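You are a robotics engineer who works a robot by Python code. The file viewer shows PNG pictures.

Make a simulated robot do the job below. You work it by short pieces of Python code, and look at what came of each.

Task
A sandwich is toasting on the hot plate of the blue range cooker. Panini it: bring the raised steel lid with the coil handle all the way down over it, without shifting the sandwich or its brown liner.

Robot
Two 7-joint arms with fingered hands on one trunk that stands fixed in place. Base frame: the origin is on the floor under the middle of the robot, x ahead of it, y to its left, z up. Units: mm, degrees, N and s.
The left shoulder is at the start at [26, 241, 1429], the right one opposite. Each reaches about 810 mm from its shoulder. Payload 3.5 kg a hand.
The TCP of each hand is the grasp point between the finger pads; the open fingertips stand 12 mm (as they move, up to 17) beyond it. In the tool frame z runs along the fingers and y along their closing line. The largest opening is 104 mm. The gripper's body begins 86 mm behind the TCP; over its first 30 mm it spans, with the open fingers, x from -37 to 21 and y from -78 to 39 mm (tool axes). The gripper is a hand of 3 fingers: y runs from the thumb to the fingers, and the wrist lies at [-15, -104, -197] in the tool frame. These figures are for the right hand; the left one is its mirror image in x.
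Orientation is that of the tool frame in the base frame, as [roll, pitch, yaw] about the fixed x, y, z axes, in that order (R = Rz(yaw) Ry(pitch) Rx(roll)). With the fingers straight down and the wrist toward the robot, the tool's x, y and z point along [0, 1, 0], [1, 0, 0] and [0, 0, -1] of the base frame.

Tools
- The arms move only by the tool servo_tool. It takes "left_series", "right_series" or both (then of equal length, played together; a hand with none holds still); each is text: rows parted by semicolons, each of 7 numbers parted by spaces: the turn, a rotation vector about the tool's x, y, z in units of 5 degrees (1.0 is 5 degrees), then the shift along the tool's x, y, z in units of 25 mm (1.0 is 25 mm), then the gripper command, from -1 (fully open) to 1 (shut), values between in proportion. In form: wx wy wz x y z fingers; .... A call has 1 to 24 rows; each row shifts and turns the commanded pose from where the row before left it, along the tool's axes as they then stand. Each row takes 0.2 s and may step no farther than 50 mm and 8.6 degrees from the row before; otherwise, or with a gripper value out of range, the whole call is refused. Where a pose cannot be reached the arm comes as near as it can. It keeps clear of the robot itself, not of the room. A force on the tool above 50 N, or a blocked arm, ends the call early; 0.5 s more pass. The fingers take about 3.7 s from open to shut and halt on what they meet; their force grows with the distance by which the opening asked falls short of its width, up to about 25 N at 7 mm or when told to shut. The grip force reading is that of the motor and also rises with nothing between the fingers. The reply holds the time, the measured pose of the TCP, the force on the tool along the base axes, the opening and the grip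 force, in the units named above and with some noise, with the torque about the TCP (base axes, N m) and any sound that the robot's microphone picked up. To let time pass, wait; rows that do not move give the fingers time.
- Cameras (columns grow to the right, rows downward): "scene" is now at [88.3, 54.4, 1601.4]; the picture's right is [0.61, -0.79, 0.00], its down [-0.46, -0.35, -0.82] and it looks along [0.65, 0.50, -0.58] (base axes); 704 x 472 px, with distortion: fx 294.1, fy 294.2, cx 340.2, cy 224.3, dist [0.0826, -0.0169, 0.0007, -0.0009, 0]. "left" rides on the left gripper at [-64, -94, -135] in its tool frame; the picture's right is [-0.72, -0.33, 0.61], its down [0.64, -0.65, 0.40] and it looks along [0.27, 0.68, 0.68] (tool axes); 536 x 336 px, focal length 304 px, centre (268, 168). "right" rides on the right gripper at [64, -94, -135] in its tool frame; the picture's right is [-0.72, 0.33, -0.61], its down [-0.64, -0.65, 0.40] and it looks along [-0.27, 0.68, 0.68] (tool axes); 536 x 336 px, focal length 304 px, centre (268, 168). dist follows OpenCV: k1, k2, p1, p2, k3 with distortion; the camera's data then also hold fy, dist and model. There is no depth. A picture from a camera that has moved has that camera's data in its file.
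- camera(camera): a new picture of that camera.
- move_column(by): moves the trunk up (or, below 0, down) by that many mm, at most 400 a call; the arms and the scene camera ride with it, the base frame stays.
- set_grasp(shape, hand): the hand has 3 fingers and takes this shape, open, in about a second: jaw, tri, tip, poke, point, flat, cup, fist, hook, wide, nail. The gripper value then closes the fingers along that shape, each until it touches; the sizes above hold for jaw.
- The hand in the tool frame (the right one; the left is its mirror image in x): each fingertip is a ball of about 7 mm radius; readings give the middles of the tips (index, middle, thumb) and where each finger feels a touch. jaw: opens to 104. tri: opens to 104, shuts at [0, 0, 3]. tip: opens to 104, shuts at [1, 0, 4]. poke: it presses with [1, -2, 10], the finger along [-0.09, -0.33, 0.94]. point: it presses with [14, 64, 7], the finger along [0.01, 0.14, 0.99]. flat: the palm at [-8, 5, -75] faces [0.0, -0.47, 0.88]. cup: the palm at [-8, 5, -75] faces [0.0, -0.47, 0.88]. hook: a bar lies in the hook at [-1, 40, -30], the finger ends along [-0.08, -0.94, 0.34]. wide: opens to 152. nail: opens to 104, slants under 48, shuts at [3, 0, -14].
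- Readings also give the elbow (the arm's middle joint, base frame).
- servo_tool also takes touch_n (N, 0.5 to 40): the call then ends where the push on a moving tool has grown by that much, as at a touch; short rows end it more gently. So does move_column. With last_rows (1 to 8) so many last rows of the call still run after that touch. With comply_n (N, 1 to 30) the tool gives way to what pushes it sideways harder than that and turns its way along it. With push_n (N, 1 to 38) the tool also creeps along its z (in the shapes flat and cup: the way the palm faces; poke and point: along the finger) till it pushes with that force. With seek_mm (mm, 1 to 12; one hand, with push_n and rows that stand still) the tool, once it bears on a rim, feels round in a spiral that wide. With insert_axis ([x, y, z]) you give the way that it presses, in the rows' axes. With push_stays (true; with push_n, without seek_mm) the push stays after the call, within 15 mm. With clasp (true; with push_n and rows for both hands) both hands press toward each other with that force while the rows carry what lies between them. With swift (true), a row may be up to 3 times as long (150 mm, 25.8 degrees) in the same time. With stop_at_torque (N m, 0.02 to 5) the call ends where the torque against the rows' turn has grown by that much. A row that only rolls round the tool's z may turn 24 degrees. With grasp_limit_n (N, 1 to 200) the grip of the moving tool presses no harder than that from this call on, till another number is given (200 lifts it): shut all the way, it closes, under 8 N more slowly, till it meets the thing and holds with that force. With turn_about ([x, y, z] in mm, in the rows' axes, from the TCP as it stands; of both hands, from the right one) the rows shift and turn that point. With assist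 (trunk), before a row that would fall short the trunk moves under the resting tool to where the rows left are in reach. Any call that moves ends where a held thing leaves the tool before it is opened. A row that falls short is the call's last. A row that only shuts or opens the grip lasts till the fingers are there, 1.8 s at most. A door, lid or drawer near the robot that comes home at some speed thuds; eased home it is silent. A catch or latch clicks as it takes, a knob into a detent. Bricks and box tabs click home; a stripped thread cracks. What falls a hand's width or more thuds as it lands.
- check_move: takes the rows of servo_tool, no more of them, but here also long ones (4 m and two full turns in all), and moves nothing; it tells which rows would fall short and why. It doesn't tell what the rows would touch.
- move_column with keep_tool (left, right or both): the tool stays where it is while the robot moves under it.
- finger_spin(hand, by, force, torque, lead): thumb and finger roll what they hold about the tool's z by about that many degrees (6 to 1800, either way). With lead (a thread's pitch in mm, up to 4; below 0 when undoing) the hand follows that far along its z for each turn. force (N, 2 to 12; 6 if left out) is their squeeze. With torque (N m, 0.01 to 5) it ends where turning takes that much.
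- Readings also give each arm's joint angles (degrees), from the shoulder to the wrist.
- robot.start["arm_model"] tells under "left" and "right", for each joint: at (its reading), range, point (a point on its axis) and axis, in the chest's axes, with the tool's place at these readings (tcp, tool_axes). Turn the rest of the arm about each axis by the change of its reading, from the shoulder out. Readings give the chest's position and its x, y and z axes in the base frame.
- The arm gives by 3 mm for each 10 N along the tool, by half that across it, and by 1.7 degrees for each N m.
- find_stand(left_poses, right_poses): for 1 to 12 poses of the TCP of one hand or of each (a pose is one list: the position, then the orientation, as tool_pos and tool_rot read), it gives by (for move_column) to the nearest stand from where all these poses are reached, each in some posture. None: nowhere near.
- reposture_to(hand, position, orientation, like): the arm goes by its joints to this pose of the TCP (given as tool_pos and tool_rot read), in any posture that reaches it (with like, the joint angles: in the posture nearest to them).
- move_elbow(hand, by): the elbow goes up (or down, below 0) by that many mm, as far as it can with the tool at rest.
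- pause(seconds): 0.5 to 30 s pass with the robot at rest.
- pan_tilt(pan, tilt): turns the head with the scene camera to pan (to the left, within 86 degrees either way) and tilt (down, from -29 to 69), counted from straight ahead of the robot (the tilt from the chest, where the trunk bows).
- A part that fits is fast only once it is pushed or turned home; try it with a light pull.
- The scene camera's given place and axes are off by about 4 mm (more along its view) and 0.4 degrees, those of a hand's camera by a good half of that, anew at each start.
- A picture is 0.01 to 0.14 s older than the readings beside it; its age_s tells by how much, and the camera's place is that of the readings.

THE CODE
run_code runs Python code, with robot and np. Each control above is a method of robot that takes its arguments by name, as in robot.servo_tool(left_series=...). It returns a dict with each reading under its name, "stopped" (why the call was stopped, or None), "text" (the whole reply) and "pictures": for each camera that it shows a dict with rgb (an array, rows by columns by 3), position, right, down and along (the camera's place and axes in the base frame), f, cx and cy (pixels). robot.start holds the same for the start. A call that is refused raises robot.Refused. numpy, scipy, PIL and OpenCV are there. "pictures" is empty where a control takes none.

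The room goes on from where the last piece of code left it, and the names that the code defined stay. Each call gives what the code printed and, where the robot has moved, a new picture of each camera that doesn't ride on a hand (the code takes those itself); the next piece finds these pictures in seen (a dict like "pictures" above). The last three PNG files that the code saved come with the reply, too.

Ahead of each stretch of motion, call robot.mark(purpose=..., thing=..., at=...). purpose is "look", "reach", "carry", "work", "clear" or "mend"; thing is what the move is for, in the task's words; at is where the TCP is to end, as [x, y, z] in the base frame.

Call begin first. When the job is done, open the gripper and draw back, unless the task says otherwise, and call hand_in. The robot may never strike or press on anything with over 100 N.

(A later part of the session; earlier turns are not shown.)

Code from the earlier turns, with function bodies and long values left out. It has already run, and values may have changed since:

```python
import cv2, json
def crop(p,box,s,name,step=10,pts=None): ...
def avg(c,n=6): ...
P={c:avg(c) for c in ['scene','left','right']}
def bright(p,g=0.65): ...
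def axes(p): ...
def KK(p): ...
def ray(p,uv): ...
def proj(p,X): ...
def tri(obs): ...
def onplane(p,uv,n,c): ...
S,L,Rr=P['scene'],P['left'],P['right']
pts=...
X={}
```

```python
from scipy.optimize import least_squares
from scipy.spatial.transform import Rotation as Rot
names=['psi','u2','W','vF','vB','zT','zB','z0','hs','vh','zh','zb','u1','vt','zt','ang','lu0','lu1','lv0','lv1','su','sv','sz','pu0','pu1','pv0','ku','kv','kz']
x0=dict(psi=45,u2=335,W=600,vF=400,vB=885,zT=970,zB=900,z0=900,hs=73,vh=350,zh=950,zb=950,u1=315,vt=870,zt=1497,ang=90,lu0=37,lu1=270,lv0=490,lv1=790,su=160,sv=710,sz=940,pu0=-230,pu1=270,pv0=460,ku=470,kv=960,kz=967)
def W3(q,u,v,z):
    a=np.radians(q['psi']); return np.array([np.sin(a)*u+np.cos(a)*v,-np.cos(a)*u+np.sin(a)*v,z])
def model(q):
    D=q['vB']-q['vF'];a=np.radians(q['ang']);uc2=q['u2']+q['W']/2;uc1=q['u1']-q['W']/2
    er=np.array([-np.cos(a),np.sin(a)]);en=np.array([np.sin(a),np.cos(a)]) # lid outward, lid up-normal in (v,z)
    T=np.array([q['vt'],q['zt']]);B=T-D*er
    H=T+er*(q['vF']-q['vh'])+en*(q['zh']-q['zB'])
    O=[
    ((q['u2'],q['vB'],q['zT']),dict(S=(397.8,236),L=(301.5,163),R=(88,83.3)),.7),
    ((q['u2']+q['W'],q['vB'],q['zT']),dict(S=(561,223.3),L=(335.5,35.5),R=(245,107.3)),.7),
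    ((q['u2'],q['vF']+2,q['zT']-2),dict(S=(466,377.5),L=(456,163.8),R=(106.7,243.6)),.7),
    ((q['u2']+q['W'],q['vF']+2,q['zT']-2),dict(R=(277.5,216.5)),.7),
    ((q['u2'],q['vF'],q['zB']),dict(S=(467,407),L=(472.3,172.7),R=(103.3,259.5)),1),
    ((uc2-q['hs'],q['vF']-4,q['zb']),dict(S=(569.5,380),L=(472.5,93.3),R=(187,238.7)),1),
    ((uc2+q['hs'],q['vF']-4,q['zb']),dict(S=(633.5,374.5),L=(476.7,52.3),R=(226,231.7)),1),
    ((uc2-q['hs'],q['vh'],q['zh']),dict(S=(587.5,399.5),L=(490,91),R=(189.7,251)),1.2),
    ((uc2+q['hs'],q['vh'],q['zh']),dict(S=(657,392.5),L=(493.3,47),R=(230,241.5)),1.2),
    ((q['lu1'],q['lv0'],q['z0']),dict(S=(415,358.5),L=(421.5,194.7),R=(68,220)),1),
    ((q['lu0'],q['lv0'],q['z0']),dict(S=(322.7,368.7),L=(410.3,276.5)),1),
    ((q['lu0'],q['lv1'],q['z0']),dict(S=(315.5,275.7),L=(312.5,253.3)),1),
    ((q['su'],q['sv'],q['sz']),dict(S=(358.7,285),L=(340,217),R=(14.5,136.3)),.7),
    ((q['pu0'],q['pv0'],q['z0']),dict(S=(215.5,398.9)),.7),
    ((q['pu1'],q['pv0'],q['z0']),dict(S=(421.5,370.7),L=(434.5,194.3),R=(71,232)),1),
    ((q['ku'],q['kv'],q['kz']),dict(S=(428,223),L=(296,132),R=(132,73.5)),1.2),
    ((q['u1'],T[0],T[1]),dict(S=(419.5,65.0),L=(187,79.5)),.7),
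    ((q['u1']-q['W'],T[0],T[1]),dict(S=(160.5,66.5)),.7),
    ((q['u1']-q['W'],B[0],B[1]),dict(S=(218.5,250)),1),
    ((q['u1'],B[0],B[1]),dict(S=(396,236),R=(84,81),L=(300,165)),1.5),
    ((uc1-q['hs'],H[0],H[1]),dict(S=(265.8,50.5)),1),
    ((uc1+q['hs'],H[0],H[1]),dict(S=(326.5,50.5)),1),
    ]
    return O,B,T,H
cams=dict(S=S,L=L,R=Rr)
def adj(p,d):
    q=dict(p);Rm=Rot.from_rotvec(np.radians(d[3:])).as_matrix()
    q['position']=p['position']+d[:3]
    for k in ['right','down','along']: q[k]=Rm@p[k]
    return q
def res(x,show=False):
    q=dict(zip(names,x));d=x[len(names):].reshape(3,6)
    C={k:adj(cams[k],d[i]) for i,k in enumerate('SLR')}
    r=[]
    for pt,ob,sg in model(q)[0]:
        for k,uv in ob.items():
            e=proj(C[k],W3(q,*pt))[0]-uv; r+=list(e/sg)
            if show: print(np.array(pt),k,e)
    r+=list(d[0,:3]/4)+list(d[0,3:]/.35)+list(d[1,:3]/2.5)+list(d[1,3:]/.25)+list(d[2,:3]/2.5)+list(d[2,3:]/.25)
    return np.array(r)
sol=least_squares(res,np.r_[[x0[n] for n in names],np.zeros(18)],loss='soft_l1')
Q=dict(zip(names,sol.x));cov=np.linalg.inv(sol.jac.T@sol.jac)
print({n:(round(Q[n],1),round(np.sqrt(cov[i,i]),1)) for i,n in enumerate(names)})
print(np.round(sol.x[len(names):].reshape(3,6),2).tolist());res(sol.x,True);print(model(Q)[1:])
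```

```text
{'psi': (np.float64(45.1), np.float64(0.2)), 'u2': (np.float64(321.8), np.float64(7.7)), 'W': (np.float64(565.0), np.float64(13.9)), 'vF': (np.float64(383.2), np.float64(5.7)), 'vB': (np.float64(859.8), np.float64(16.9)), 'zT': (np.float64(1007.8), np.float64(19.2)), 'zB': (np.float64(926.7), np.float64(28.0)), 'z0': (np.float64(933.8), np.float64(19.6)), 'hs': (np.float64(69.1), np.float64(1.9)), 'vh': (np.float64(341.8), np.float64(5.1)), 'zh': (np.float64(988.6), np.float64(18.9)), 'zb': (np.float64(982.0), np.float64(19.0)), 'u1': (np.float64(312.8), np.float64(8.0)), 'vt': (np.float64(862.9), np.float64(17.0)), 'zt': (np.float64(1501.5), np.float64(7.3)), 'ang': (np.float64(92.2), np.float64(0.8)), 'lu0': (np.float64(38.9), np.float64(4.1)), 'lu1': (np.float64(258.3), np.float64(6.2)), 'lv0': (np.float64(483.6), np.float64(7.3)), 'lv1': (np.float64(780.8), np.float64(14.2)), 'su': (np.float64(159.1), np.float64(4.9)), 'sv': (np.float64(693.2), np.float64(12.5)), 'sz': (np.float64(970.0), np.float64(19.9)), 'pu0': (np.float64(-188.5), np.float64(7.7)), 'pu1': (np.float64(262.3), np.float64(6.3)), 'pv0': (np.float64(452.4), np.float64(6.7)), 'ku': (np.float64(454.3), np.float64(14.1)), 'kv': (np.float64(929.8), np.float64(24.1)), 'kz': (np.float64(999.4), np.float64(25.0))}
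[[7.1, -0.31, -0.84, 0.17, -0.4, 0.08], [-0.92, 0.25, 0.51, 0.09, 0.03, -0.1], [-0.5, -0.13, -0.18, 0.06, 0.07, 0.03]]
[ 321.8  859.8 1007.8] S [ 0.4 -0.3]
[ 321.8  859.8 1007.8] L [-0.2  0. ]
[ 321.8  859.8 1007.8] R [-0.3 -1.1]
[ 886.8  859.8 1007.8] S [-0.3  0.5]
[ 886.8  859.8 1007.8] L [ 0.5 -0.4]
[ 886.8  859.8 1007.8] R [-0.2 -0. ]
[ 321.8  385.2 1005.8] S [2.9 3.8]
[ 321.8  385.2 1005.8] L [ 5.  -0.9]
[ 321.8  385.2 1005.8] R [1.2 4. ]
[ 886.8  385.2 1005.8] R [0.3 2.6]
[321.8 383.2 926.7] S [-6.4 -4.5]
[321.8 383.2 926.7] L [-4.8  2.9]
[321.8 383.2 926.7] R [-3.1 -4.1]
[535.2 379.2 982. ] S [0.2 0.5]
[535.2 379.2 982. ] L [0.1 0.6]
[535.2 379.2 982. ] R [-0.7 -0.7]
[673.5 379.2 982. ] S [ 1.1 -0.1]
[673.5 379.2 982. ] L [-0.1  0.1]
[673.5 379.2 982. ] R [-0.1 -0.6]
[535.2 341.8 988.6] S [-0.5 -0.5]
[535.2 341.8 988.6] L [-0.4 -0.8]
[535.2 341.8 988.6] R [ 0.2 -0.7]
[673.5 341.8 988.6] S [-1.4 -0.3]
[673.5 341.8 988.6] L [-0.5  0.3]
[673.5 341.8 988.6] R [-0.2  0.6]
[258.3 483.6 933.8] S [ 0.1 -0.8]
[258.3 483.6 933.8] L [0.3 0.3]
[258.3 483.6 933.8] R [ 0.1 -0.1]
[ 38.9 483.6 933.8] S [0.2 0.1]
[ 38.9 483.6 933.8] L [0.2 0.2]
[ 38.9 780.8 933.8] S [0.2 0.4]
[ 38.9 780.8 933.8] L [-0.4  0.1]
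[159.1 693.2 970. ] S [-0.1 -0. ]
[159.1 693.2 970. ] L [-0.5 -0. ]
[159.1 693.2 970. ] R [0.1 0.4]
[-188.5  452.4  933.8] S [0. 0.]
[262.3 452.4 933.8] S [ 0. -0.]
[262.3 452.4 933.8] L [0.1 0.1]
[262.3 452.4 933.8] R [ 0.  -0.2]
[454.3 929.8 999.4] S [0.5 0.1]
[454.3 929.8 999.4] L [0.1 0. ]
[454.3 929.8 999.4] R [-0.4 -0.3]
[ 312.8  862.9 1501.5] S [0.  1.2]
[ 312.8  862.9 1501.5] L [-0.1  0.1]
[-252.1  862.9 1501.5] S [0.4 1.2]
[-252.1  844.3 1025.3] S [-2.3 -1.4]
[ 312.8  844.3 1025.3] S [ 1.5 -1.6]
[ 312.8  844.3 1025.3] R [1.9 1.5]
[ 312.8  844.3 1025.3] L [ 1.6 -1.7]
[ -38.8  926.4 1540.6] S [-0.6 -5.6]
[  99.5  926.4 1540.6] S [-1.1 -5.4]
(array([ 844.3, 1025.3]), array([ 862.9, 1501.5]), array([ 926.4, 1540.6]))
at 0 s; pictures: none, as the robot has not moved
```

```python
names=['psi','u2','W','vF','vB','zT','zB','z0','hs','vh','zh','zb','u1','vt','zt','ang','lu0','lu1','lv0','lv1','su','sv','sz','pu0','pu1','pv0','ku','kv','kz','vFt','vb']
x0.update(vFt=405,vb=385,vF=378)
def model(q):
    D=q['vB']-q['vF'];a=np.radians(q['ang']);uc2=q['u2']+q['W']/2;uc1=q['u1']-q['W']/2
    er=np.array([-np.cos(a),np.sin(a)]);en=np.array([np.sin(a),np.cos(a)])
    T=np.array([q['vt'],q['zt']]);B=T-D*er
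    H=T+er*(q['vF']-q['vh'])+en*(q['zh']-q['zB'])
    O=[
    ((q['u2'],q['vB'],q['zT']),dict(S=(397.8,236),L=(301.5,163),R=(88,83.3)),.7),
    ((q['u2']+q['W'],q['vB'],q['zT']),dict(S=(561,223.3),L=(335.5,35.5),R=(245,107.3)),.7),
    ((q['u2'],q['vFt'],q['zT']-2),dict(S=(466,377.5),L=(456,163.8),R=(106.7,243.6)),.7),
    ((q['u2']+q['W'],q['vFt'],q['zT']-2),dict(R=(277.5,216.5)),.7),
    ((q['u2'],q['vF'],q['zB']),dict(S=(467,407),L=(472.3,172.7),R=(103.3,259.5)),1),
    ((uc2-q['hs'],q['vb'],q['zb']),dict(S=(569.5,380),L=(472.5,93.3),R=(187,238.7)),1),
    ((uc2+q['hs'],q['vb'],q['zb']),dict(S=(633.5,374.5),L=(476.7,52.3),R=(226,231.7)),1),
    ((uc2-q['hs'],q['vh'],q['zh']),dict(S=(587.5,399.5),L=(490,91),R=(189.7,251)),1.2),
    ((uc2+q['hs'],q['vh'],q['zh']),dict(S=(657,392.5),L=(493.3,47),R=(230,241.5)),1.2),
    ((q['lu1'],q['lv0'],q['z0']),dict(S=(415,358.5),L=(421.5,194.7),R=(68,220)),1),
    ((q['lu0'],q['lv0'],q['z0']),dict(S=(322.7,368.7),L=(410.3,276.5)),1),
    ((q['lu0'],q['lv1'],q['z0']),dict(S=(315.5,275.7),L=(312.5,253.3)),1),
    ((q['su'],q['sv'],q['sz']),dict(S=(358.7,285),L=(340,217),R=(14.5,136.3)),.7),
    ((q['pu0'],q['pv0'],q['z0']),dict(S=(215.5,398.9)),.7),
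    ((q['pu1'],q['pv0'],q['z0']),dict(S=(421.5,370.7),L=(434.5,194.3),R=(71,232)),1),
    ((q['ku'],q['kv'],q['kz']),dict(S=(428,223),L=(296,132),R=(132,73.5)),1.2),
    ((q['u1'],T[0],T[1]),dict(S=(419.5,65.0),L=(187,79.5)),.7),
    ((q['u1']-q['W'],T[0],T[1]),dict(S=(160.5,66.5)),.7),
    ((q['u1']-q['W'],B[0],B[1]),dict(S=(218.5,250)),1),
    ((q['u1'],B[0],B[1]),dict(S=(396,236),R=(84,81),L=(300,165)),1.5),
    ((uc1-q['hs'],H[0],H[1]),dict(S=(265.8,50.5)),1),
    ((uc1+q['hs'],H[0],H[1]),dict(S=(326.5,50.5)),1),
    ]
    return O,B,T,H
sol=least_squares(res,np.r_[[x0[n] for n in names],np.zeros(18)],loss='soft_l1')
Q=dict(zip(names,sol.x));cov=np.linalg.inv(sol.jac.T@sol.jac)
print({n:(float(round(Q[n],1)),float(round(np.sqrt(cov[i,i]),1))) for i,n in enumerate(names)})
print(np.round(sol.x[len(names):].reshape(3,6),2).tolist());res(sol.x,True);print(model(Q)[1:])
```

```text
{'psi': (45.0, 0.2), 'u2': (323.7, 7.5), 'W': (570.5, 13.4), 'vF': (368.1, 5.2), 'vB': (865.1, 15.9), 'zT': (996.7, 17.6), 'zB': (937.1, 19.1), 'z0': (926.8, 19.2), 'hs': (69.6, 1.8), 'vh': (340.2, 4.8), 'zh': (981.2, 17.7), 'zb': (973.5, 17.9), 'u1': (315.3, 7.8), 'vt': (870.0, 16.3), 'zt': (1498.1, 6.5), 'ang': (90.8, 0.6), 'lu0': (37.7, 3.7), 'lu1': (258.8, 6.3), 'lv0': (483.5, 7.3), 'lv1': (782.0, 14.2), 'su': (159.0, 4.7), 'sv': (695.5, 12.5), 'sz': (961.5, 19.4), 'pu0': (-191.0, 7.0), 'pu1': (262.9, 6.4), 'pv0': (452.3, 6.8), 'ku': (458.0, 14.0), 'kv': (936.9, 23.6), 'kz': (987.6, 24.0), 'vFt': (395.6, 5.5), 'vb': (379.5, 5.5)}
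[[7.68, 1.21, -1.0, -0.04, -0.13, 0.0], [-1.68, 0.16, 1.45, 0.04, 0.17, -0.08], [0.01, -0.63, -0.94, 0.02, 0.17, 0.05]]
[323.7 865.1 996.7] S [ 0.3 -0.2]
[323.7 865.1 996.7] L [-0.   0.2]
[323.7 865.1 996.7] R [-0.2 -0.9]
[894.2 865.1 996.7] S [-0.5  0.4]
[894.2 865.1 996.7] L [ 0.6 -0.2]
[894.2 865.1 996.7] R [-0.2  0.2]
[323.7 395.6 994.7] S [ 0.1 -0.4]
[323.7 395.6 994.7] L [ 0.1 -0.3]
[323.7 395.6 994.7] R [0.5 0.1]
[894.2 395.6 994.7] R [-0.7  0.3]
[323.7 368.1 937.1] S [-0.7 -0.8]
[323.7 368.1 937.1] L [0.7 0.2]
[323.7 368.1 937.1] R [-0.5  0.3]
[539.3 379.5 973.5] S [0.2 0.6]
[539.3 379.5 973.5] L [-0.1  0.7]
[539.3 379.5 973.5] R [-0.4 -0.7]
[678.6 379.5 973.5] S [ 0.9 -0.1]
[678.6 379.5 973.5] L [-0.3  0.2]
[678.6 379.5 973.5] R [ 0.1 -0.6]
[539.3 340.2 981.2] S [0.4 0.2]
[539.3 340.2 981.2] L [-0. -1.]
[539.3 340.2 981.2] R [ 0.7 -0.2]
[678.6 340.2 981.2] S [-0.5  0.3]
[678.6 340.2 981.2] L [-0.   0.1]
[678.6 340.2 981.2] R [0.2 1. ]
[258.8 483.5 926.8] S [ 0.1 -0.8]
[258.8 483.5 926.8] L [0.3 0.3]
[258.8 483.5 926.8] R [0.1 0.1]
[ 37.7 483.5 926.8] S [0.1 0.1]
[ 37.7 483.5 926.8] L [0.1 0.1]
[ 37.7 782.  926.8] S [0.1 0.2]
[ 37.7 782.  926.8] L [-0.2  0. ]
[159.  695.5 961.5] S [-0.2 -0.1]
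[159.  695.5 961.5] L [-0.4 -0. ]
[159.  695.5 961.5] R [0.1 0.5]
[-191.   452.3  926.8] S [0.  0.1]
[262.9 452.3 926.8] S [ 0.  -0.1]
[262.9 452.3 926.8] L [-0.1  0.1]
[262.9 452.3 926.8] R [ 0.  -0.1]
[458.  936.9 987.6] S [0.4 0. ]
[458.  936.9 987.6] L [0.1 0.2]
[458.  936.9 987.6] R [-0.2 -0.3]
[ 315.3  870.  1498.1] S [0.4 0.1]
[ 315.3  870.  1498.1] L [-0.5 -0.1]
[-255.2  870.  1498.1] S [-0.1  0.2]
[-255.2  863.2 1001.1] S [-0.1 -0.7]
[ 315.3  863.2 1001.1] S [ 0.  -0.7]
[ 315.3  863.2 1001.1] R [0.9 0.5]
[ 315.3  863.2 1001.1] L [ 0.7 -0.2]
[ -39.6  914.5 1525.4] S [-0.4  0.3]
[  99.7  914.5 1525.4] S [-0.2  0.4]
(array([ 863.2, 1001.1]), array([ 870. , 1498.1]), array([ 914.5, 1525.4]))
at 0 s; pictures: none, as the robot has not moved
```

```python
Q0=dict(Q)
PSI=np.radians(Q['psi'])
eu=np.array([np.sin(PSI),-np.cos(PSI),0]);ev=np.array([np.cos(PSI),np.sin(PSI),0]);ez=np.array([0,0,1.])
Mw=np.array([eu,ev,ez]).T
def toB(p): return Mw@np.asarray(p,float)
def toC(p): return Mw.T@np.asarray(p,float)
dd=sol.x[len(names):].reshape(3,6)
Sa,La,Ra=adj(S,dd[0]),adj(L,dd[1]),adj(Rr,dd[2])
wall=toC(onplane(Sa,(600,217.5),ez,Q['z0']));print('wall',wall,toC(onplane(Ra,(270,102),ez,Q['z0'])))
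vw=wall[1]
cb=toC(onplane(Sa,(174,124),ev,vw));print('cab back bottom',cb,'front',toC(onplane(Sa,(138,155),ez,cb[2])))
print('hood',[toC(onplane(La,uv,ev,vw)) for uv in [(80,0),(10,120),(104,0),(20,120)]])
print('rail',toC(tri([(La,(519,12)),(Ra,(261,252))])[0]))
print('front edge',toC(onplane(Sa,(300,432.5),ez,Q['z0'])))
def Rtool(phi,b,c=0):
    f=np.radians(phi);y=np.sin(f)*ev+np.cos(f)*ez;z=np.cos(f)*ev-np.sin(f)*ez;x=np.cross(y,z)
    return np.array([x,y,z]).T@Rot.from_euler('y',-b,degrees=True).as_matrix()@Rot.from_euler('z',c,degrees=True).as_matrix()
def rpy(Rm): return Rot.from_matrix(Rm).as_euler('xyz',degrees=True)
def Rof(e): return Rot.from_euler('xyz',e,degrees=True).as_matrix()
HG=dict(u=30.,v=896.,z=970.,a=556.,b=11.)
def handle(th):
    t=np.radians(th);return toB([HG['u'],HG['v']-HG['a']*np.cos(t)+HG['b']*np.sin(t),HG['z']+HG['a']*np.sin(t)+HG['b']*np.cos(t)])
print(handle(90.8),handle(0),toC(Rtool(45,30)[:,2]))
r=robot.find_stand(left_poses=[list(handle(90.8))+list(rpy(Rtool(45,0)))]);print(r)
```

```text
wall [1169.9  973.8  926.8] [1136.4  976.5  926.8]
cab back bottom [-307.2  973.8 1351.4] front [-311.7  758.3 1351.4]
hood [array([ 370.3,  973.8, 1737. ]), array([  76.7,  973.8, 1732.9]), array([ 407.5,  973.8, 1701. ]), array([  84.1,  973.8, 1720.2])]
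rail [822.2 291.2 941.2]
front edge [-15.5 366.7 926.8]
[ 667.8  625.9 1525.8] [261.5 219.3 981. ] [ 0.5  0.6 -0.6]
{'stopped': None, 'text': 'by: 100.0', 'by': 100.0, 'pictures': {}}
at 0 s; pictures: scene
```

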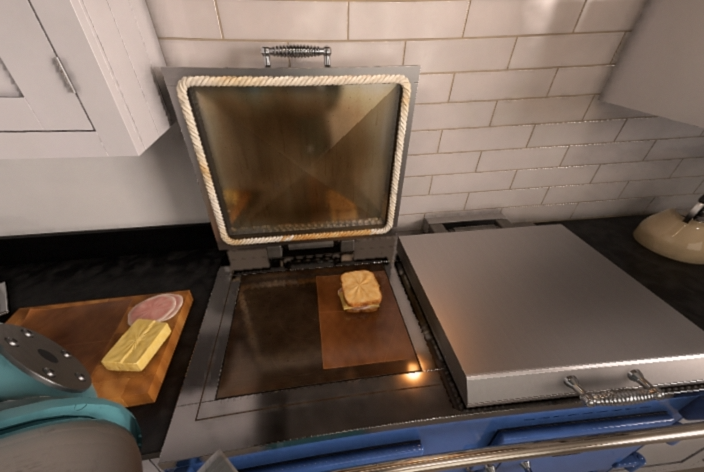

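```python
def line2d(p,uv):
    o,d=ray(p,uv);o=toC(o)[1:];d=toC(d)[1:];return o,d/np.linalg.norm(d)
def tri2d(obs):
    A=np.zeros((2,2));b=np.zeros(2)
    for p,uv in obs:
        o,d=line2d(p,uv);M=np.eye(2)-np.outer(d,d);A+=M;b+=M@o;print(o,np.degrees(np.arctan2(d[1],d[0])).round(2))
    return np.linalg.solve(A,b)
print('rail',tri2d([(Sa,(500,454)),(Sa,(690,432)),(La,(516,40)),(La,(506,280)),(Ra,(200,266)),(Ra,(100,289))]))
print('front',tri2d([(Sa,(300,432.5)),(Sa,(440,417)),(La,(477,200)),(La,(469,290)),(Ra,(20,280)),(Ra,(100,264))]))
for uv in [(428,0),(532,94),(535,10)]:
    o,d=ray(Ra,uv);print(toC(o),np.round(toC(d),3).tolist())
for uv in [(80,0),(10,120),(0,0)]:
    o,d=ray(La,uv);print(toC(o),np.round(toC(d),3).tolist())
for th,phis in [(90.8,[20,30,45,60,70]),(0,[20,30,45,60,75])]:
    for phi in phis:
        print(th,phi,[(b,robot.find_stand(left_poses=[list(handle(th))+list(rpy(Rtool(phi,b)))])['by']) for b in [0,15,30,45]])
```

```text
[ 107.2 1600.4] -74.72
[ 107.2 1600.4] -74.76
[ 233.7 1788.4] -85.84
[ 233.7 1788.4] -86.09
[ 237.9 1810.1] -86.24
[ 237.9 1810.1] -85.93
rail [298.2 900.3]
[ 107.2 1600.4] -68.93
[ 107.2 1600.4] -69.51
[ 233.7 1788.4] -81.9
[ 233.7 1788.4] -81.83
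[ 237.9 1810.1] -82.13
[ 237.9 1810.1] -82.1
front [356.  944.8]
[ 117.9  237.9 1810.1] [0.847, 0.521, -0.107]
[ 117.9  237.9 1810.1] [0.978, 0.207, -0.037]
[ 117.9  237.9 1810.1] [0.928, 0.37, 0.047]
[ -37.4  233.7 1788.4] [0.482, 0.874, -0.061]
[ -37.4  233.7 1788.4] [0.152, 0.986, -0.074]
[ -37.4  233.7 1788.4] [0.383, 0.922, 0.057]
90.8 20 [(0, 0.0), (15, 0.0), (30, 0.0), (45, None)]
90.8 30 [(0, 100.0), (15, 100.0), (30, 0.0), (45, None)]
90.8 45 [(0, 100.0), (15, 100.0), (30, 100.0), (45, None)]
90.8 60 [(0, None), (15, None), (30, None), (45, None)]
90.8 70 [(0, None), (15, None), (30, None), (45, None)]
0 20 [(0, -100.0), (15, -100.0), (30, -100.0), (45, -100.0)]
0 30 [(0, -100.0), (15, 0.0), (30, 0.0), (45, -100.0)]
0 45 [(0, 0.0), (15, 0.0), (30, 0.0), (45, 0.0)]
0 60 [(0, 0.0), (15, 0.0), (30, 0.0), (45, 0.0)]
0 75 [(0, 0.0), (15, 0.0), (30, 0.0), (45, 0.0)]
at 0 s; pictures: scene
```

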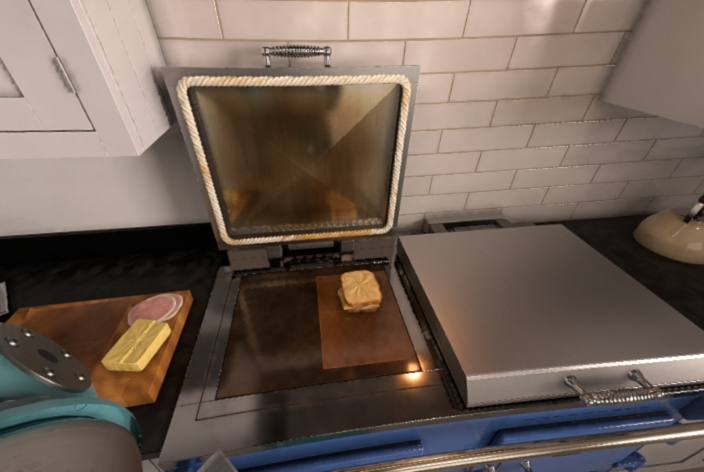

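```python
st=robot.start
p0=np.array(st['left_tool_pos']);R0=Rof(st['left_tool_rot'])
def toolpt(p,uv,x,pos,Rm):
    n=Rm[:,0];X=onplane(p,uv,n,n@pos+x);return Rm.T@(X-pos)
for nm,uv,x in [('PIP',(235,130),-18),('DIP',(255,143),-15),('tip',(260,156),-6.5),('MCP?',(185,125),-15),('thumbIP',(315,296),-10),('thumbMP',(250,268),-3)]:
    print(nm,toolpt(L,uv,x,p0,R0))
print(proj(L,p0+np.array(st['left_fingertips'])@R0.T))
def rows_from(pos,Rm,poses):
    out=[]
    for p,Rn,g in poses:
        w=Rot.from_matrix(Rm.T@Rn).as_rotvec(degrees=True)/5;d=Rm.T@(p-pos)/25
        out.append(' '.join(f'{x:.4f}' for x in [*w,*d,g]));pos,Rm=p,Rn
    return '; '.join(out)
for phi,b0,b1 in [(30,15,15),(35,20,20),(40,15,15),(40,25,25),(45,20,20)]:
    Rg=Rtool(phi,b0)
    poses=[(handle(90.8)-100*Rg[:,2],Rg,0),(handle(90.8)+10*Rg[:,2],Rg,0)]
    for th in np.linspace(85,0,18):
        Rk=Rtool(phi,b1+(b0-b1)*th/90);poses.append((handle(th)+10*Rk[:,2],Rk,0))
    print(phi,b0,b1,robot.check_move(left_series=rows_from(p0,R0,poses))['text'])
```

```text
PIP [-18.   47.  -37.2]
DIP [-15.   58.1 -10.8]
tip [-6.5 66.1  7.9]
MCP? [-15.   21.7 -75.1]
thumbIP [-10.  -46.9 -14.5]
thumbMP [ -3.  -35.1 -43.7]
[[259.1 160.1]
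 [241.7 175.5]
 [330.1 338.2]]
30 15 15 left hand would fall short: row 9, 10, 11, 12, 13, 14, 15, 16, 17, 18, 19, 20 (row 9: joint 4 at its end (1 is at the shoulder); short by 13.0 mm and 0.0 degrees; another posture of the arm reaches the last pose; with assist the robot looks for a place from which the rows are in reach)
left fingertips at the last pose, as now bent (base frame): [[296.0, 240.0, 1026.0], [288.0, 255.0, 1024.0], [251.0, 203.0, 924.0]]
35 20 20 left hand would fall short: row 9, 10, 11, 12, 13, 14, 15, 16, 17, 18, 19, 20 (row 9: joint 4 at its end (1 is at the shoulder); short by 14.0 mm and 0.0 degrees; another posture of the arm reaches the last pose; with assist the robot looks for a place from which the rows are in reach)
left fingertips at the last pose, as now bent (base frame): [[299.0, 241.0, 1023.0], [292.0, 256.0, 1020.0], [248.0, 198.0, 926.0]]
40 15 15 left hand would fall short: row 9, 10, 11, 12, 13, 14, 15, 16, 17, 18, 19, 20 (row 9: joint 4 at its end (1 is at the shoulder); short by 5.0 mm and 0.0 degrees; another posture of the arm reaches the last pose; with assist the robot looks for a place from which the rows are in reach)
left fingertips at the last pose, as now bent (base frame): [[301.0, 245.0, 1018.0], [293.0, 260.0, 1016.0], [244.0, 196.0, 928.0]]
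40 25 25 left hand would fall short: row 9, 10, 11, 12, 13, 14, 15, 16, 17, 18, 19, 20 (row 9: joint 4 at its end (1 is at the shoulder); short by 12.0 mm and 0.0 degrees; another posture of the arm reaches the last pose; with assist the robot looks for a place from which the rows are in reach)
left fingertips at the last pose, as now bent (base frame): [[301.0, 243.0, 1019.0], [296.0, 258.0, 1015.0], [245.0, 195.0, 929.0]]
45 20 20 left hand would fall short: row 10, 11, 12, 13, 14, 15, 16, 17, 18, 19, 20 (row 10: joint 4 at its end (1 is at the shoulder); short by 49.0 mm and 0.0 degrees; another posture of the arm reaches the last pose; with assist the robot looks for a place from which the rows are in reach)
left fingertips at the last pose, as now bent (base frame): [[304.0, 246.0, 1015.0], [296.0, 261.0, 1011.0], [241.0, 192.0, 931.0]]
at 0 s; pictures: scene
```

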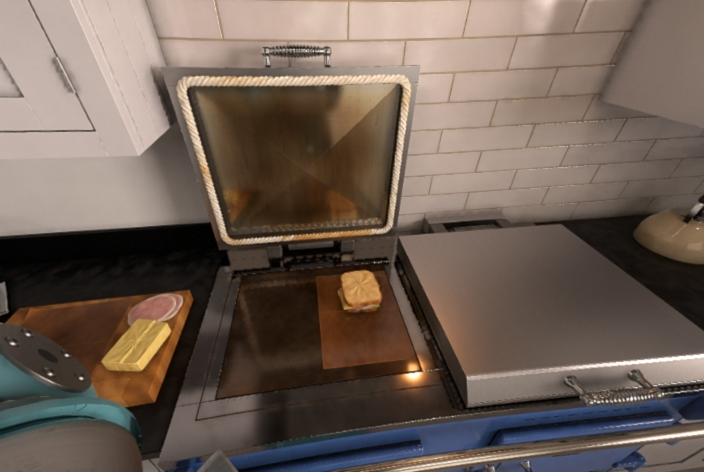

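```python
robot.mark(purpose="look",thing="coil handle and the room above it",at=list(p0))
r=robot.pan_tilt(pan=37.7,tilt=8)
print(r['text'])
S2=avg('scene');print({k:v for k,v in S2.items() if k!='rgb'})
crop(S2,(0,0,704,472),2,'a.png',step=40)
```

```text
t: 1.3
left_tool_pos: [233.4, 256.2, 1651.7]
left_tool_rot: [-180.0, 0.1, 90.1]
left_contact_force: [-0.9, 0.3, 0.0]
left_moment: [0.01, 0.02, -0.02]
left_grip_width: 103.7
left_grip_force: 0.0
left_shape: jaw
left_fingertips: [[-6.5, 58.2, 3.1], [11.1, 59.1, 3.6], [-0.5, -59.2, 2.4]]
left_joint angles: [16.7, 139.3, 46.1, 95.2, 136.5, -97.0, 37.5]
left_elbow: [-19.6, 420.1, 1666.2]
right_tool_pos: [345.3, 20.4, 1675.6]
right_tool_rot: [179.8, -0.1, 90.0]
right_contact_force: [0.7, 0.7, -0.6]
right_moment: [-0.01, -0.02, 0.0]
right_grip_width: 103.9
right_grip_force: 0.0
right_shape: jaw
right_fingertips: [[6.3, 57.8, 2.9], [-10.7, 59.0, 4.3], [0.0, -58.9, 2.5]]
right_joint angles: [146.8, -4.5, -70.9, 48.8, 93.4, -115.2, 57.3]
right_elbow: [185.2, -189.3, 1679.2]
trunk travel left (down, up): [-523.0, 231.0]
chest position: [5.7, 0.0, 1429.6]
chest axes: [[0.9999, 0.0, -0.0171], [0.0, 1.0, 0.0], [0.0171, 0.0, 0.9999]]
head pan, tilt: [37.7, 8.0]
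{'position': array([  92.2,   57.4, 1645.8]), 'right': array([ 0.6, -0.8,  0. ]), 'down': array([-0.1, -0.1, -1. ]), 'along': array([ 0.8,  0.6, -0.1]), 'f': 294.1, 'cx': 340.2, 'cy': 224.3, 'fy': 294.2, 'dist': array([ 0.1, -0. ,  0. , -0. ,  0. ]), 'model': 'radial', 'age_s': 0.089}
at 1 s; pictures: scene, a.png
```

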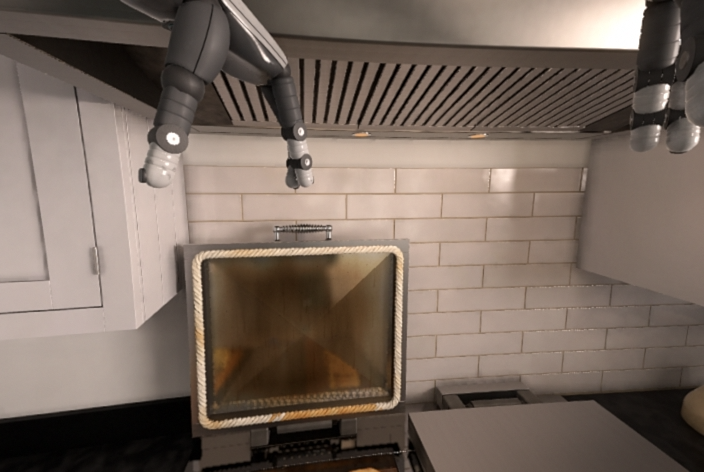

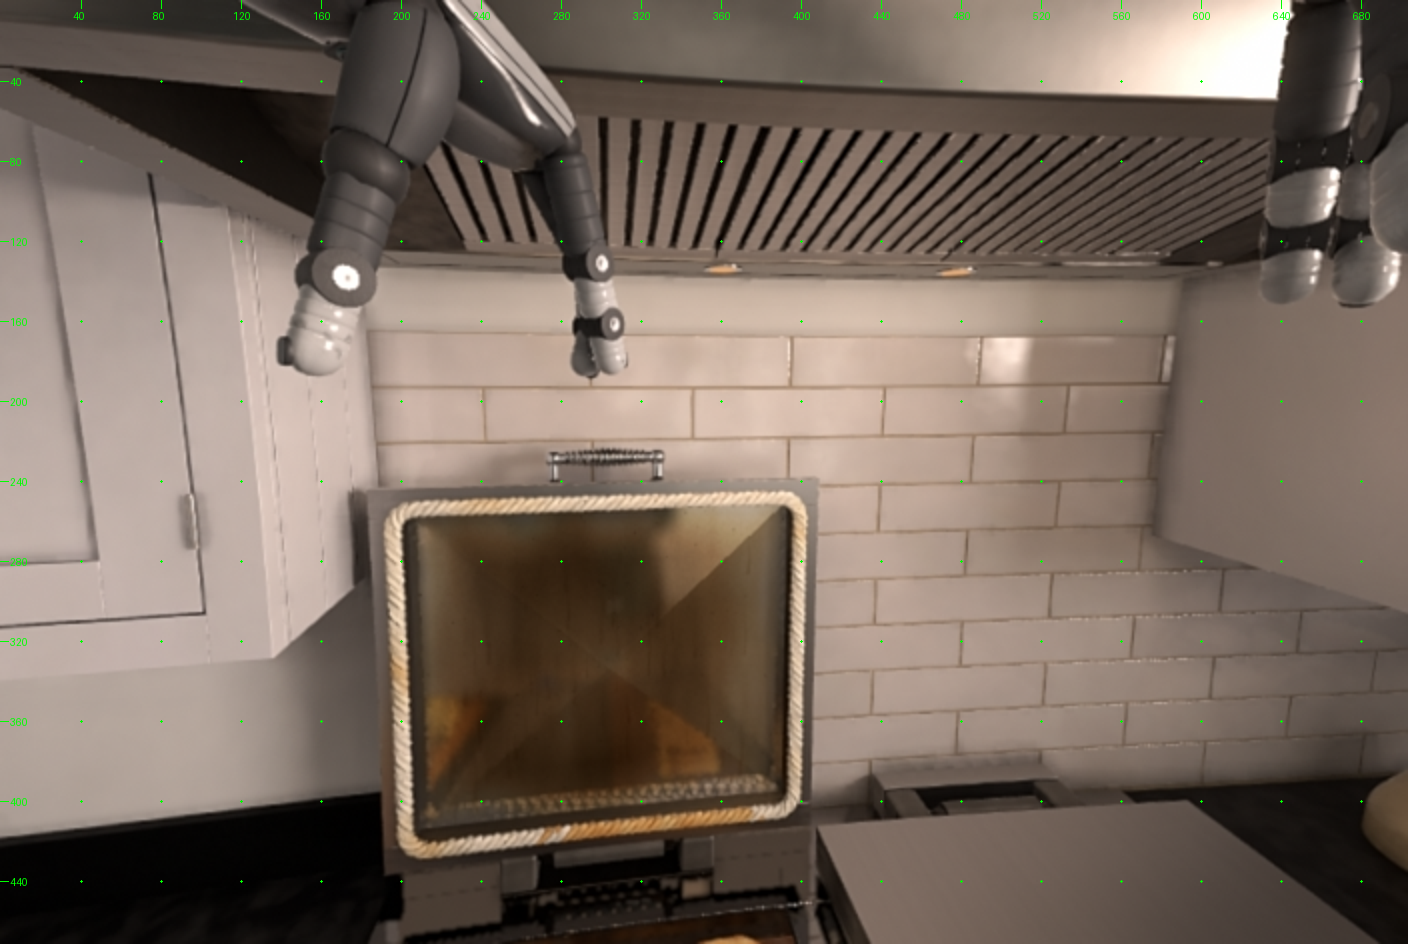

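```python
def adjS(p):
    # carry the scene camera's mount error (in camera axes) to another head pose
    A0=axes(S);A=axes(p);T=A@A0.T
    return adj(p,np.r_[T@dd[0][:3],T@dd[0][3:]])
S2a=adjS(S2)
print('hood front',tri2d([(S2a,(320,35.5)),(S2a,(560,47)),(S2a,(100,18.5)),(La,(80,0)),(La,(10,120)),(Ra,(428,0)),(Ra,(532,94))]))
print('hood back',toC(onplane(S2a,(400,139),ev,vw)),toC(onplane(S2a,(186,137),ev,vw)),toC(onplane(S2a,(400,168),ev,vw)))
print('tips',proj(S2,p0+np.array(st['left_fingertips'])@R0.T),proj(S2a,p0+np.array(st['left_fingertips'])@R0.T))
pr=np.array(st['right_tool_pos']);RR=Rof(st['right_tool_rot'])
print('rtips',proj(S2,pr+np.array(st['right_fingertips'])@RR.T),proj(S2a,pr+np.array(st['right_fingertips'])@RR.T))
crop(S2,(120,110,340,260),6,'a.png',pts=list(proj(S2a,p0+np.array(st['left_fingertips'])@R0.T))+list(proj(S2a,[handle(90.8)+eu*k*Q['hs'] for k in (-1,0,1)])))
crop(S2,(600,60,704,170),6,'b.png',pts=list(proj(S2a,pr+np.array(st['right_fingertips'])@RR.T)))
```

```text
[ 111.8 1648. ] 24.08
[ 111.8 1648. ] 23.96
[ 111.8 1648. ] 23.62
[ 233.7 1788.4] -3.98
[ 233.7 1788.4] -4.29
[ 237.9 1810.1] -11.61
[ 237.9 1810.1] -10.22
hood front [ 403.7 1777.2]
hood back [ 316.7  973.8 1776.1] [-267.3  973.8 1765.7] [ 319.8  973.8 1693.5]
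tips [[307.3 179.9]
 [294.6 180.5]
 [164.3 176.4]] [[302.1 182.6]
 [289.4 183.2]
 [150.9 180. ]]
rtips [[642.8 142. ]
 [679.8 141.8]
 [713.6 110.9]] [[645.5 145.2]
 [683.7 145.2]
 [722.5 114.5]]
at 1 s; pictures: a.png, b.png
```

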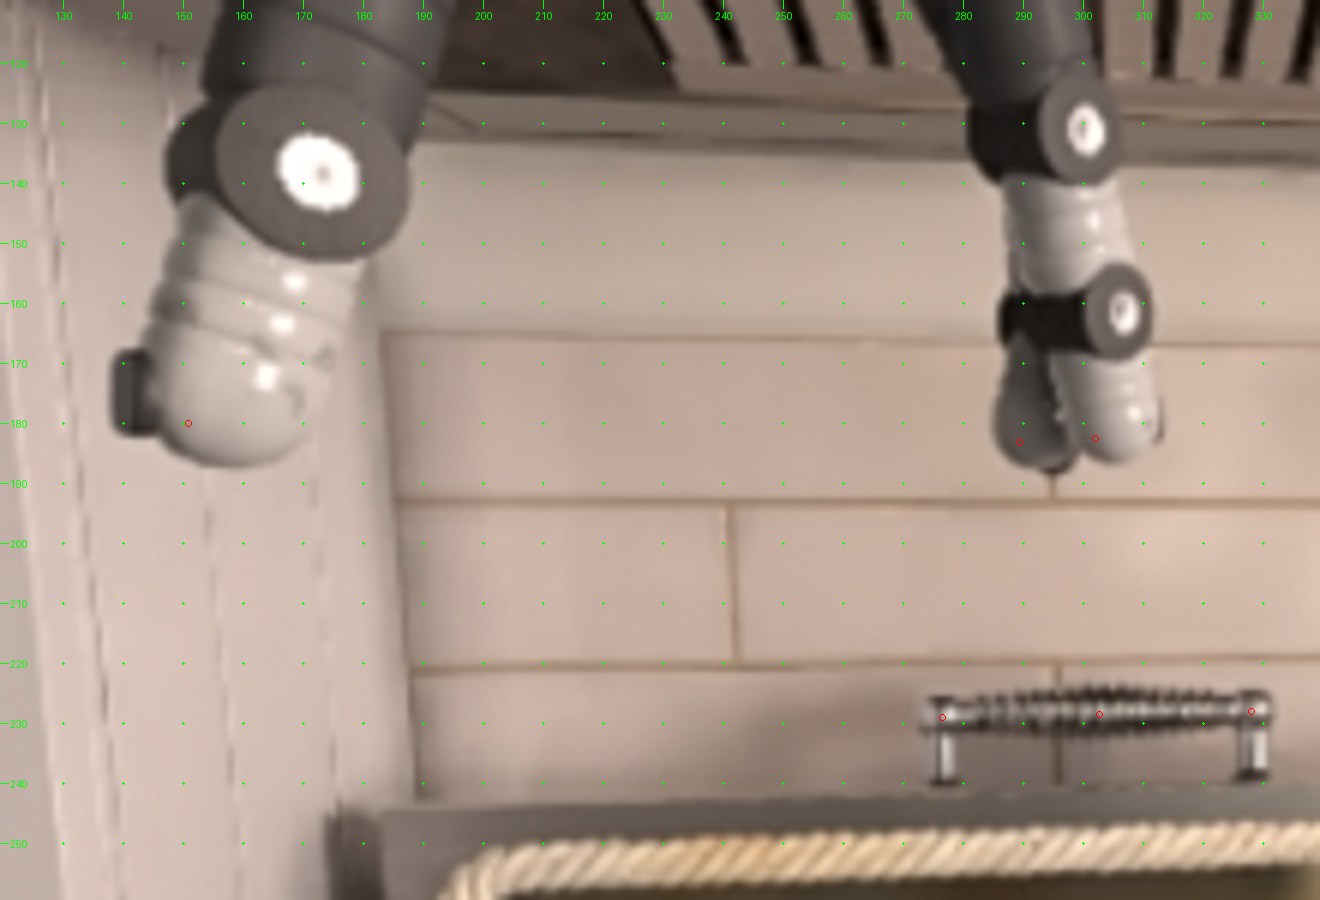

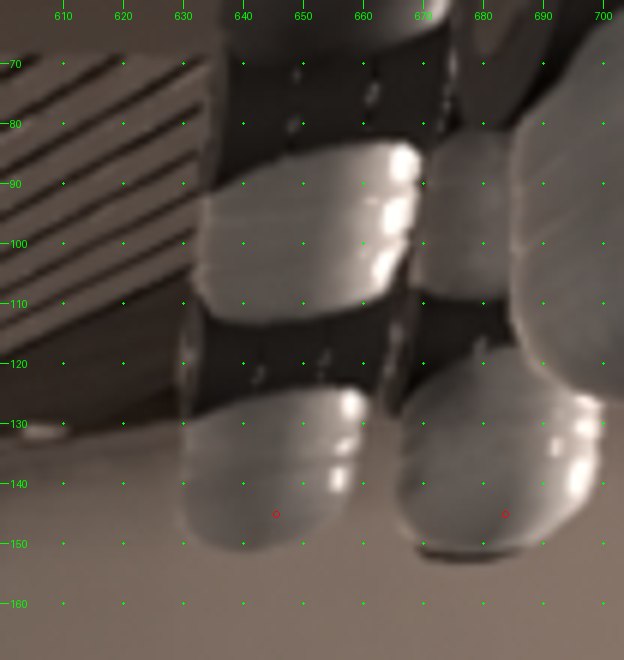

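```python
tipsL=p0+np.array(st['left_fingertips'])@R0.T;tipsR=pr+np.array(st['right_fingertips'])@RR.T
def carry(p,pref,d):
    T=axes(p)@axes(pref).T;return adj(p,np.r_[T@d[:3],T@d[3:]])
extra=[]  # (camera index, picture, key, uv, sigma)
extra+=[(0,S2,tipsL[0],(305.3,179.3),1.2),(0,S2,tipsL[1],(292.5,180),1.2),(0,S2,tipsL[2],(158.7,176),2),(0,S2,tipsR[0],(643,141),2),(0,S2,tipsR[1],(680,141),2),
        (0,S2,20,(277,228.5),.7),(0,S2,21,(328.3,227.6),.7),(0,S2,17,(183,244.5),.7)]
def res2(x,show=False):
    q=dict(zip(names,x));d=x[len(names):].reshape(3,6);O=model(q)[0];r=list(res(x))
    for ci,p,key,uv,sg in extra:
        Xp=W3(q,*O[key][0]) if isinstance(key,int) else key
        e=proj(carry(p,cams['SLR'[ci]],d[ci]),Xp)[0]-uv;r+=list(e/sg)
        if show: print(ci,key,e)
    return np.array(r)
def fit():
    global sol,Q,dd
    sol=least_squares(res2,sol.x,loss='soft_l1');Q=dict(zip(names,sol.x));cov=np.linalg.inv(sol.jac.T@sol.jac);dd=sol.x[len(names):].reshape(3,6)
    print({n:(float(round(Q[n],1)),float(round(np.sqrt(cov[i,i]),1))) for i,n in enumerate(names)})
    print(np.round(dd,2).tolist());res2(sol.x,True);print(model(Q)[1:])
fit()
# lamp from its reflection in the hob
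Xl,e=tri([(adj(S,dd[0]),(412.5,373)),(adj(Rr,dd[2]),(87,186))]);print('lamp',Xl[:2],2*Q['z0']-Xl[2],e)
am=st['arm_model']['left'];qa=np.array(am['at']);rng=np.array(am['range']);PT=np.array(am['point']);AX=np.array(am['axis']);AX/=np.linalg.norm(AX,axis=1)[:,None]
CH=np.array(st['chest axes']).T
def fk(q,dz=0):
    Rm=np.eye(3);t=np.zeros(3);J=[]
    for i in range(7):
        J.append(Rm@PT[i]+t)
        Ri=Rot.from_rotvec(AX[i]*np.radians(q[i]-qa[i])).as_matrix();t=t+Rm@(PT[i]-Ri@PT[i]);Rm=Rm@Ri
    c=np.array(st['chest position'])+[0,0,dz]
    return CH@(Rm@am['tcp']+t)+c,CH@Rm@np.array(am['tool_axes']).T,np.array(J)@CH.T+c
print(fk(qa)[0],fk(qa)[2])
mid=rng.mean(1);hr=(rng[:,1]-rng[:,0])/2
def ik(p,Rt,q0,dz):
    def f(q):
        a,b,_=fk(q,dz);return np.r_[a-p,5*Rot.from_matrix(b.T@Rt).as_rotvec(degrees=True),.5*((q-mid)/hr)**3,.004*(q-q0)]
    s=least_squares(f,np.clip(q0,rng[:,0]+.1,rng[:,1]-.1),bounds=(rng[:,0],rng[:,1]));return s.x,np.linalg.norm(s.fun[:6])
for dz,phi,b in [(120,40,10),(160,40,10),(200,40,10),(160,45,0),(160,40,25)]:
    q=np.array([70,30,0,40,0,0,0.]);print(dz,phi,b)
    for th in [90.8,75,60,50,40,30,15,0]:
        Rk=Rtool(phi,b);q,e=ik(handle(th)+10*Rk[:,2],Rk,q,dz);print('  ',th,q,round(e,1),toC(fk(q,dz)[2][3]))
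```

```text
{'psi': (45.0, 0.2), 'u2': (323.0, 5.5), 'W': (573.5, 10.1), 'vF': (365.6, 4.8), 'vB': (865.5, 13.1), 'zT': (991.3, 11.5), 'zB': (931.4, 12.6), 'z0': (921.0, 13.0), 'hs': (69.9, 1.4), 'vh': (337.5, 4.5), 'zh': (976.1, 11.7), 'zb': (968.3, 11.8), 'u1': (314.0, 5.9), 'vt': (868.4, 13.2), 'zt': (1496.8, 3.6), 'ang': (90.7, 0.6), 'lu0': (35.0, 2.5), 'lu1': (257.7, 4.7), 'lv0': (482.0, 6.6), 'lv1': (782.5, 12.1), 'su': (157.2, 3.5), 'sv': (695.0, 10.7), 'sz': (956.3, 13.8), 'pu0': (-195.9, 5.0), 'pu1': (261.8, 4.8), 'pv0': (450.6, 6.2), 'ku': (456.4, 11.9), 'kv': (935.0, 20.9), 'kz': (984.8, 19.6), 'vFt': (393.6, 5.0), 'vb': (377.0, 5.0)}
[[2.37, 0.06, -1.8, -0.02, -0.13, -0.05], [-3.9, 0.02, 1.93, 0.04, 0.29, -0.14], [-0.99, -0.98, -0.55, -0.02, 0.33, 0.01]]
0 [ 291.5  249.8 1648.7] [-0.4  0.2]
0 [ 292.4  267.4 1648.2] [-0.3  0.1]
0 [ 174.1  255.6 1649.2] [-0.2 -0.7]
0 [ 403.1   26.8 1672.9] [0.3 0.5]
0 [ 404.3    9.8 1671.5] [0.7 0.2]
0 20 [-0.3 -0. ]
0 21 [-0.1 -0.1]
0 17 [ 0.3 -0.3]
(array([862.6, 997. ]), array([ 868.4, 1496.8]), array([ 913.4, 1524.4]))
lamp [977.6 273.4] 1768.6809979343384 [array([-1.9, -1.1]), array([1.9, 1.1])]
[ 234.1  255.8 1652.4] [[  25.6  173.5 1429.3]
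 [  25.6  240.5 1429.3]
 [   7.   299.5 1495.3]
 [ -21.   421.5 1667.7]
 [  24.1  385.  1741.2]
 [ 129.4  270.8 1849.6]
 [ 162.6  270.9 1805.6]]
120 40 10
   90.8 [ 61.7  26.9  14.8  56.9 -11.7 -34.1  15.9] 0.0 [ -79.8  462.8 1443.5]
   75 [ 35.6  20.   16.4 106.9 -13.6 -60.5  20.2] 0.0 [-101.4  395.2 1333.8]
   60 [ 13.5  14.2   9.5 135.3 -24.9 -70.   29.2] 0.0 [-143.4  307.9 1271. ]
   50 [ -2.8  26.3  -8.7 144.  -42.5 -78.2  54.3] 3.7 [-236.2  287.5 1275.7]
   40 [-19.1  19.3 -19.4 143.6 -65.3 -71.5  66.4] 0.0 [-267.9  200.3 1269.7]
   30 [-27.1  19.2 -30.5 132.  -84.1 -73.3  86.8] 0.0 [-293.2  167.8 1282.1]
   15 [-25.3  15.1 -39.8 101.5 -96.7 -80.4 114.1] 0.0 [-273.5  152.6 1274.1]
   0 [ -9.6   3.  -46.2  49.5 -97.3 -87.9 146. ] 0.0 [-173.9  159.1 1248.5]
160 40 10
   90.8 [ 57.5  25.2  18.1  56.7 -13.2 -29.7  16.2] 0.0 [ -79.   454.  1463.4]
   75 [ 30.1  17.9  17.7 106.3 -15.3 -54.6  22.3] 0.0 [-108.5  374.5 1354.3]
   60 [  6.6  13.4   9.1 132.9 -28.6 -62.6  35.3] 0.0 [-164.   280.8 1301.1]
   50 [-10.5  13.2  -3.  140.2 -47.5 -62.3  52. ] 0.0 [-221.2  214.3 1295.5]
   40 [-23.4  16.  -17.5 136.8 -70.8 -64.4  74.6] 0.0 [-272.6  173.4 1311.8]
   30 [-27.5  18.2 -29.8 123.7 -87.1 -71.5  95.2] 0.0 [-291.2  162.6 1321.5]
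   15 [-22.4  13.  -39.9  90.4 -97.7 -80.8 121.8] 0.0 [-256.4  154.2 1306.9]
   0 [  2.8  -9.1 -46.7  11.4 -96.1 -89.6 166.7] 5.3 [ -82.8  160.4 1295.6]
200 40 10
   90.8 [ 54.4  23.1  22.   54.9 -15.  -24.3  15.6] 0.0 [ -76.1  445.1 1487.7]
   75 [ 25.7  15.3  19.2 104.6 -17.4 -48.1  24.1] 0.0 [-112.   353.6 1378.5]
   60 [  1.2  11.8   8.8 129.3 -33.3 -55.1  41.4] 0.0 [-177.8  255.6 1335. ]
   50 [-14.8  13.1  -3.8 134.6 -53.9 -56.8  61.5] 0.0 [-236.   198.3 1338.4]
   40 [-24.6  16.7 -18.3 129.2 -75.7 -62.8  84.3] 0.0 [-278.5  171.7 1354.5]
   30 [-26.1  17.8 -30.5 114.7 -89.5 -71.6 103.3] 0.0 [-285.5  165.2 1358.3]
   15 [-18.3  10.6 -41.   77.7 -98.1 -82.  129.9] 0.0 [-233.6  158.8 1339. ]
   0 [  2.6  -8.3 -45.   11.3 -97.4 -85.3 167.4] 36.2 [ -86.7  163.5 1334.4]
160 45 0
   90.8 [ 62.6  25.   11.3  52.1 -28.4 -39.   26.8] 0.0 [ -67.4  460.  1485.3]
   75 [ 35.6  18.2  11.9 103.5 -25.5 -65.8  23.1] 0.0 [ -91.8  389.4 1370.8]
   60 [ 14.1  11.5   4.1 130.5 -36.7 -75.6  29.2] 0.0 [-128.7  299.5 1308.4]
   50 [ -2.2   9.6  -7.1 138.6 -51.3 -75.7  41.1] 0.0 [-176.5  229.7 1290.2]
   40 [-16.6  10.3 -19.9 136.4 -69.2 -74.9  59.9] 0.0 [-228.7  173.9 1296.6]
   30 [-24.   11.2 -29.5 124.6 -83.1 -77.2  80.3] 0.0 [-256.8  147.  1308. ]
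   15 [-22.    7.9 -37.1  93.3 -92.4 -82.5 108.8] 0.0 [-237.2  137.  1303.1]
   0 [ -0.4  -6.4 -45.4  27.6 -88.2 -88.1 148.8] 0.0 [-104.5  159.2 1291.5]
160 40 25
   90.8 [ 53.9  36.4   7.4  54.   23.  -23.5   9.2] 0.0 [-132.9  464.7 1467. ]
   75 [ 25.1  23.8  22.1 105.8   6.9 -47.   21.9] 0.0 [-149.4  376.8 1352.2]
   60 [  1.   14.5  18.9 133.3  -7.3 -49.9  34.2] 0.0 [-192.3  267.  1299.5]
   50 [-17.7  10.2   9.5 141.1 -28.8 -42.2  51.2] 0.0 [-240.9  181.  1299.8]
   40 [-32.9  12.3  -4.7 137.7 -66.4 -39.6  85.6] 0.0 [-295.3  132.4 1328.3]
   30 [-33.7  24.5 -24.7 124.4 -89.8 -59.  113.7] 0.0 [-329.8  171.4 1344.6]
   15 [ -23.1   21.3  -43.    90.6 -100.8  -75.8  137.8] 0.0 [-286.1  183.3 1317.7]
   0 [ -0.9   2.2 -64.4  26.  -90.1 -89.2 172. ] 10.8 [-140.1  179.8 1286.6]
at 1 s; pictures: none, as the robot has not moved
```

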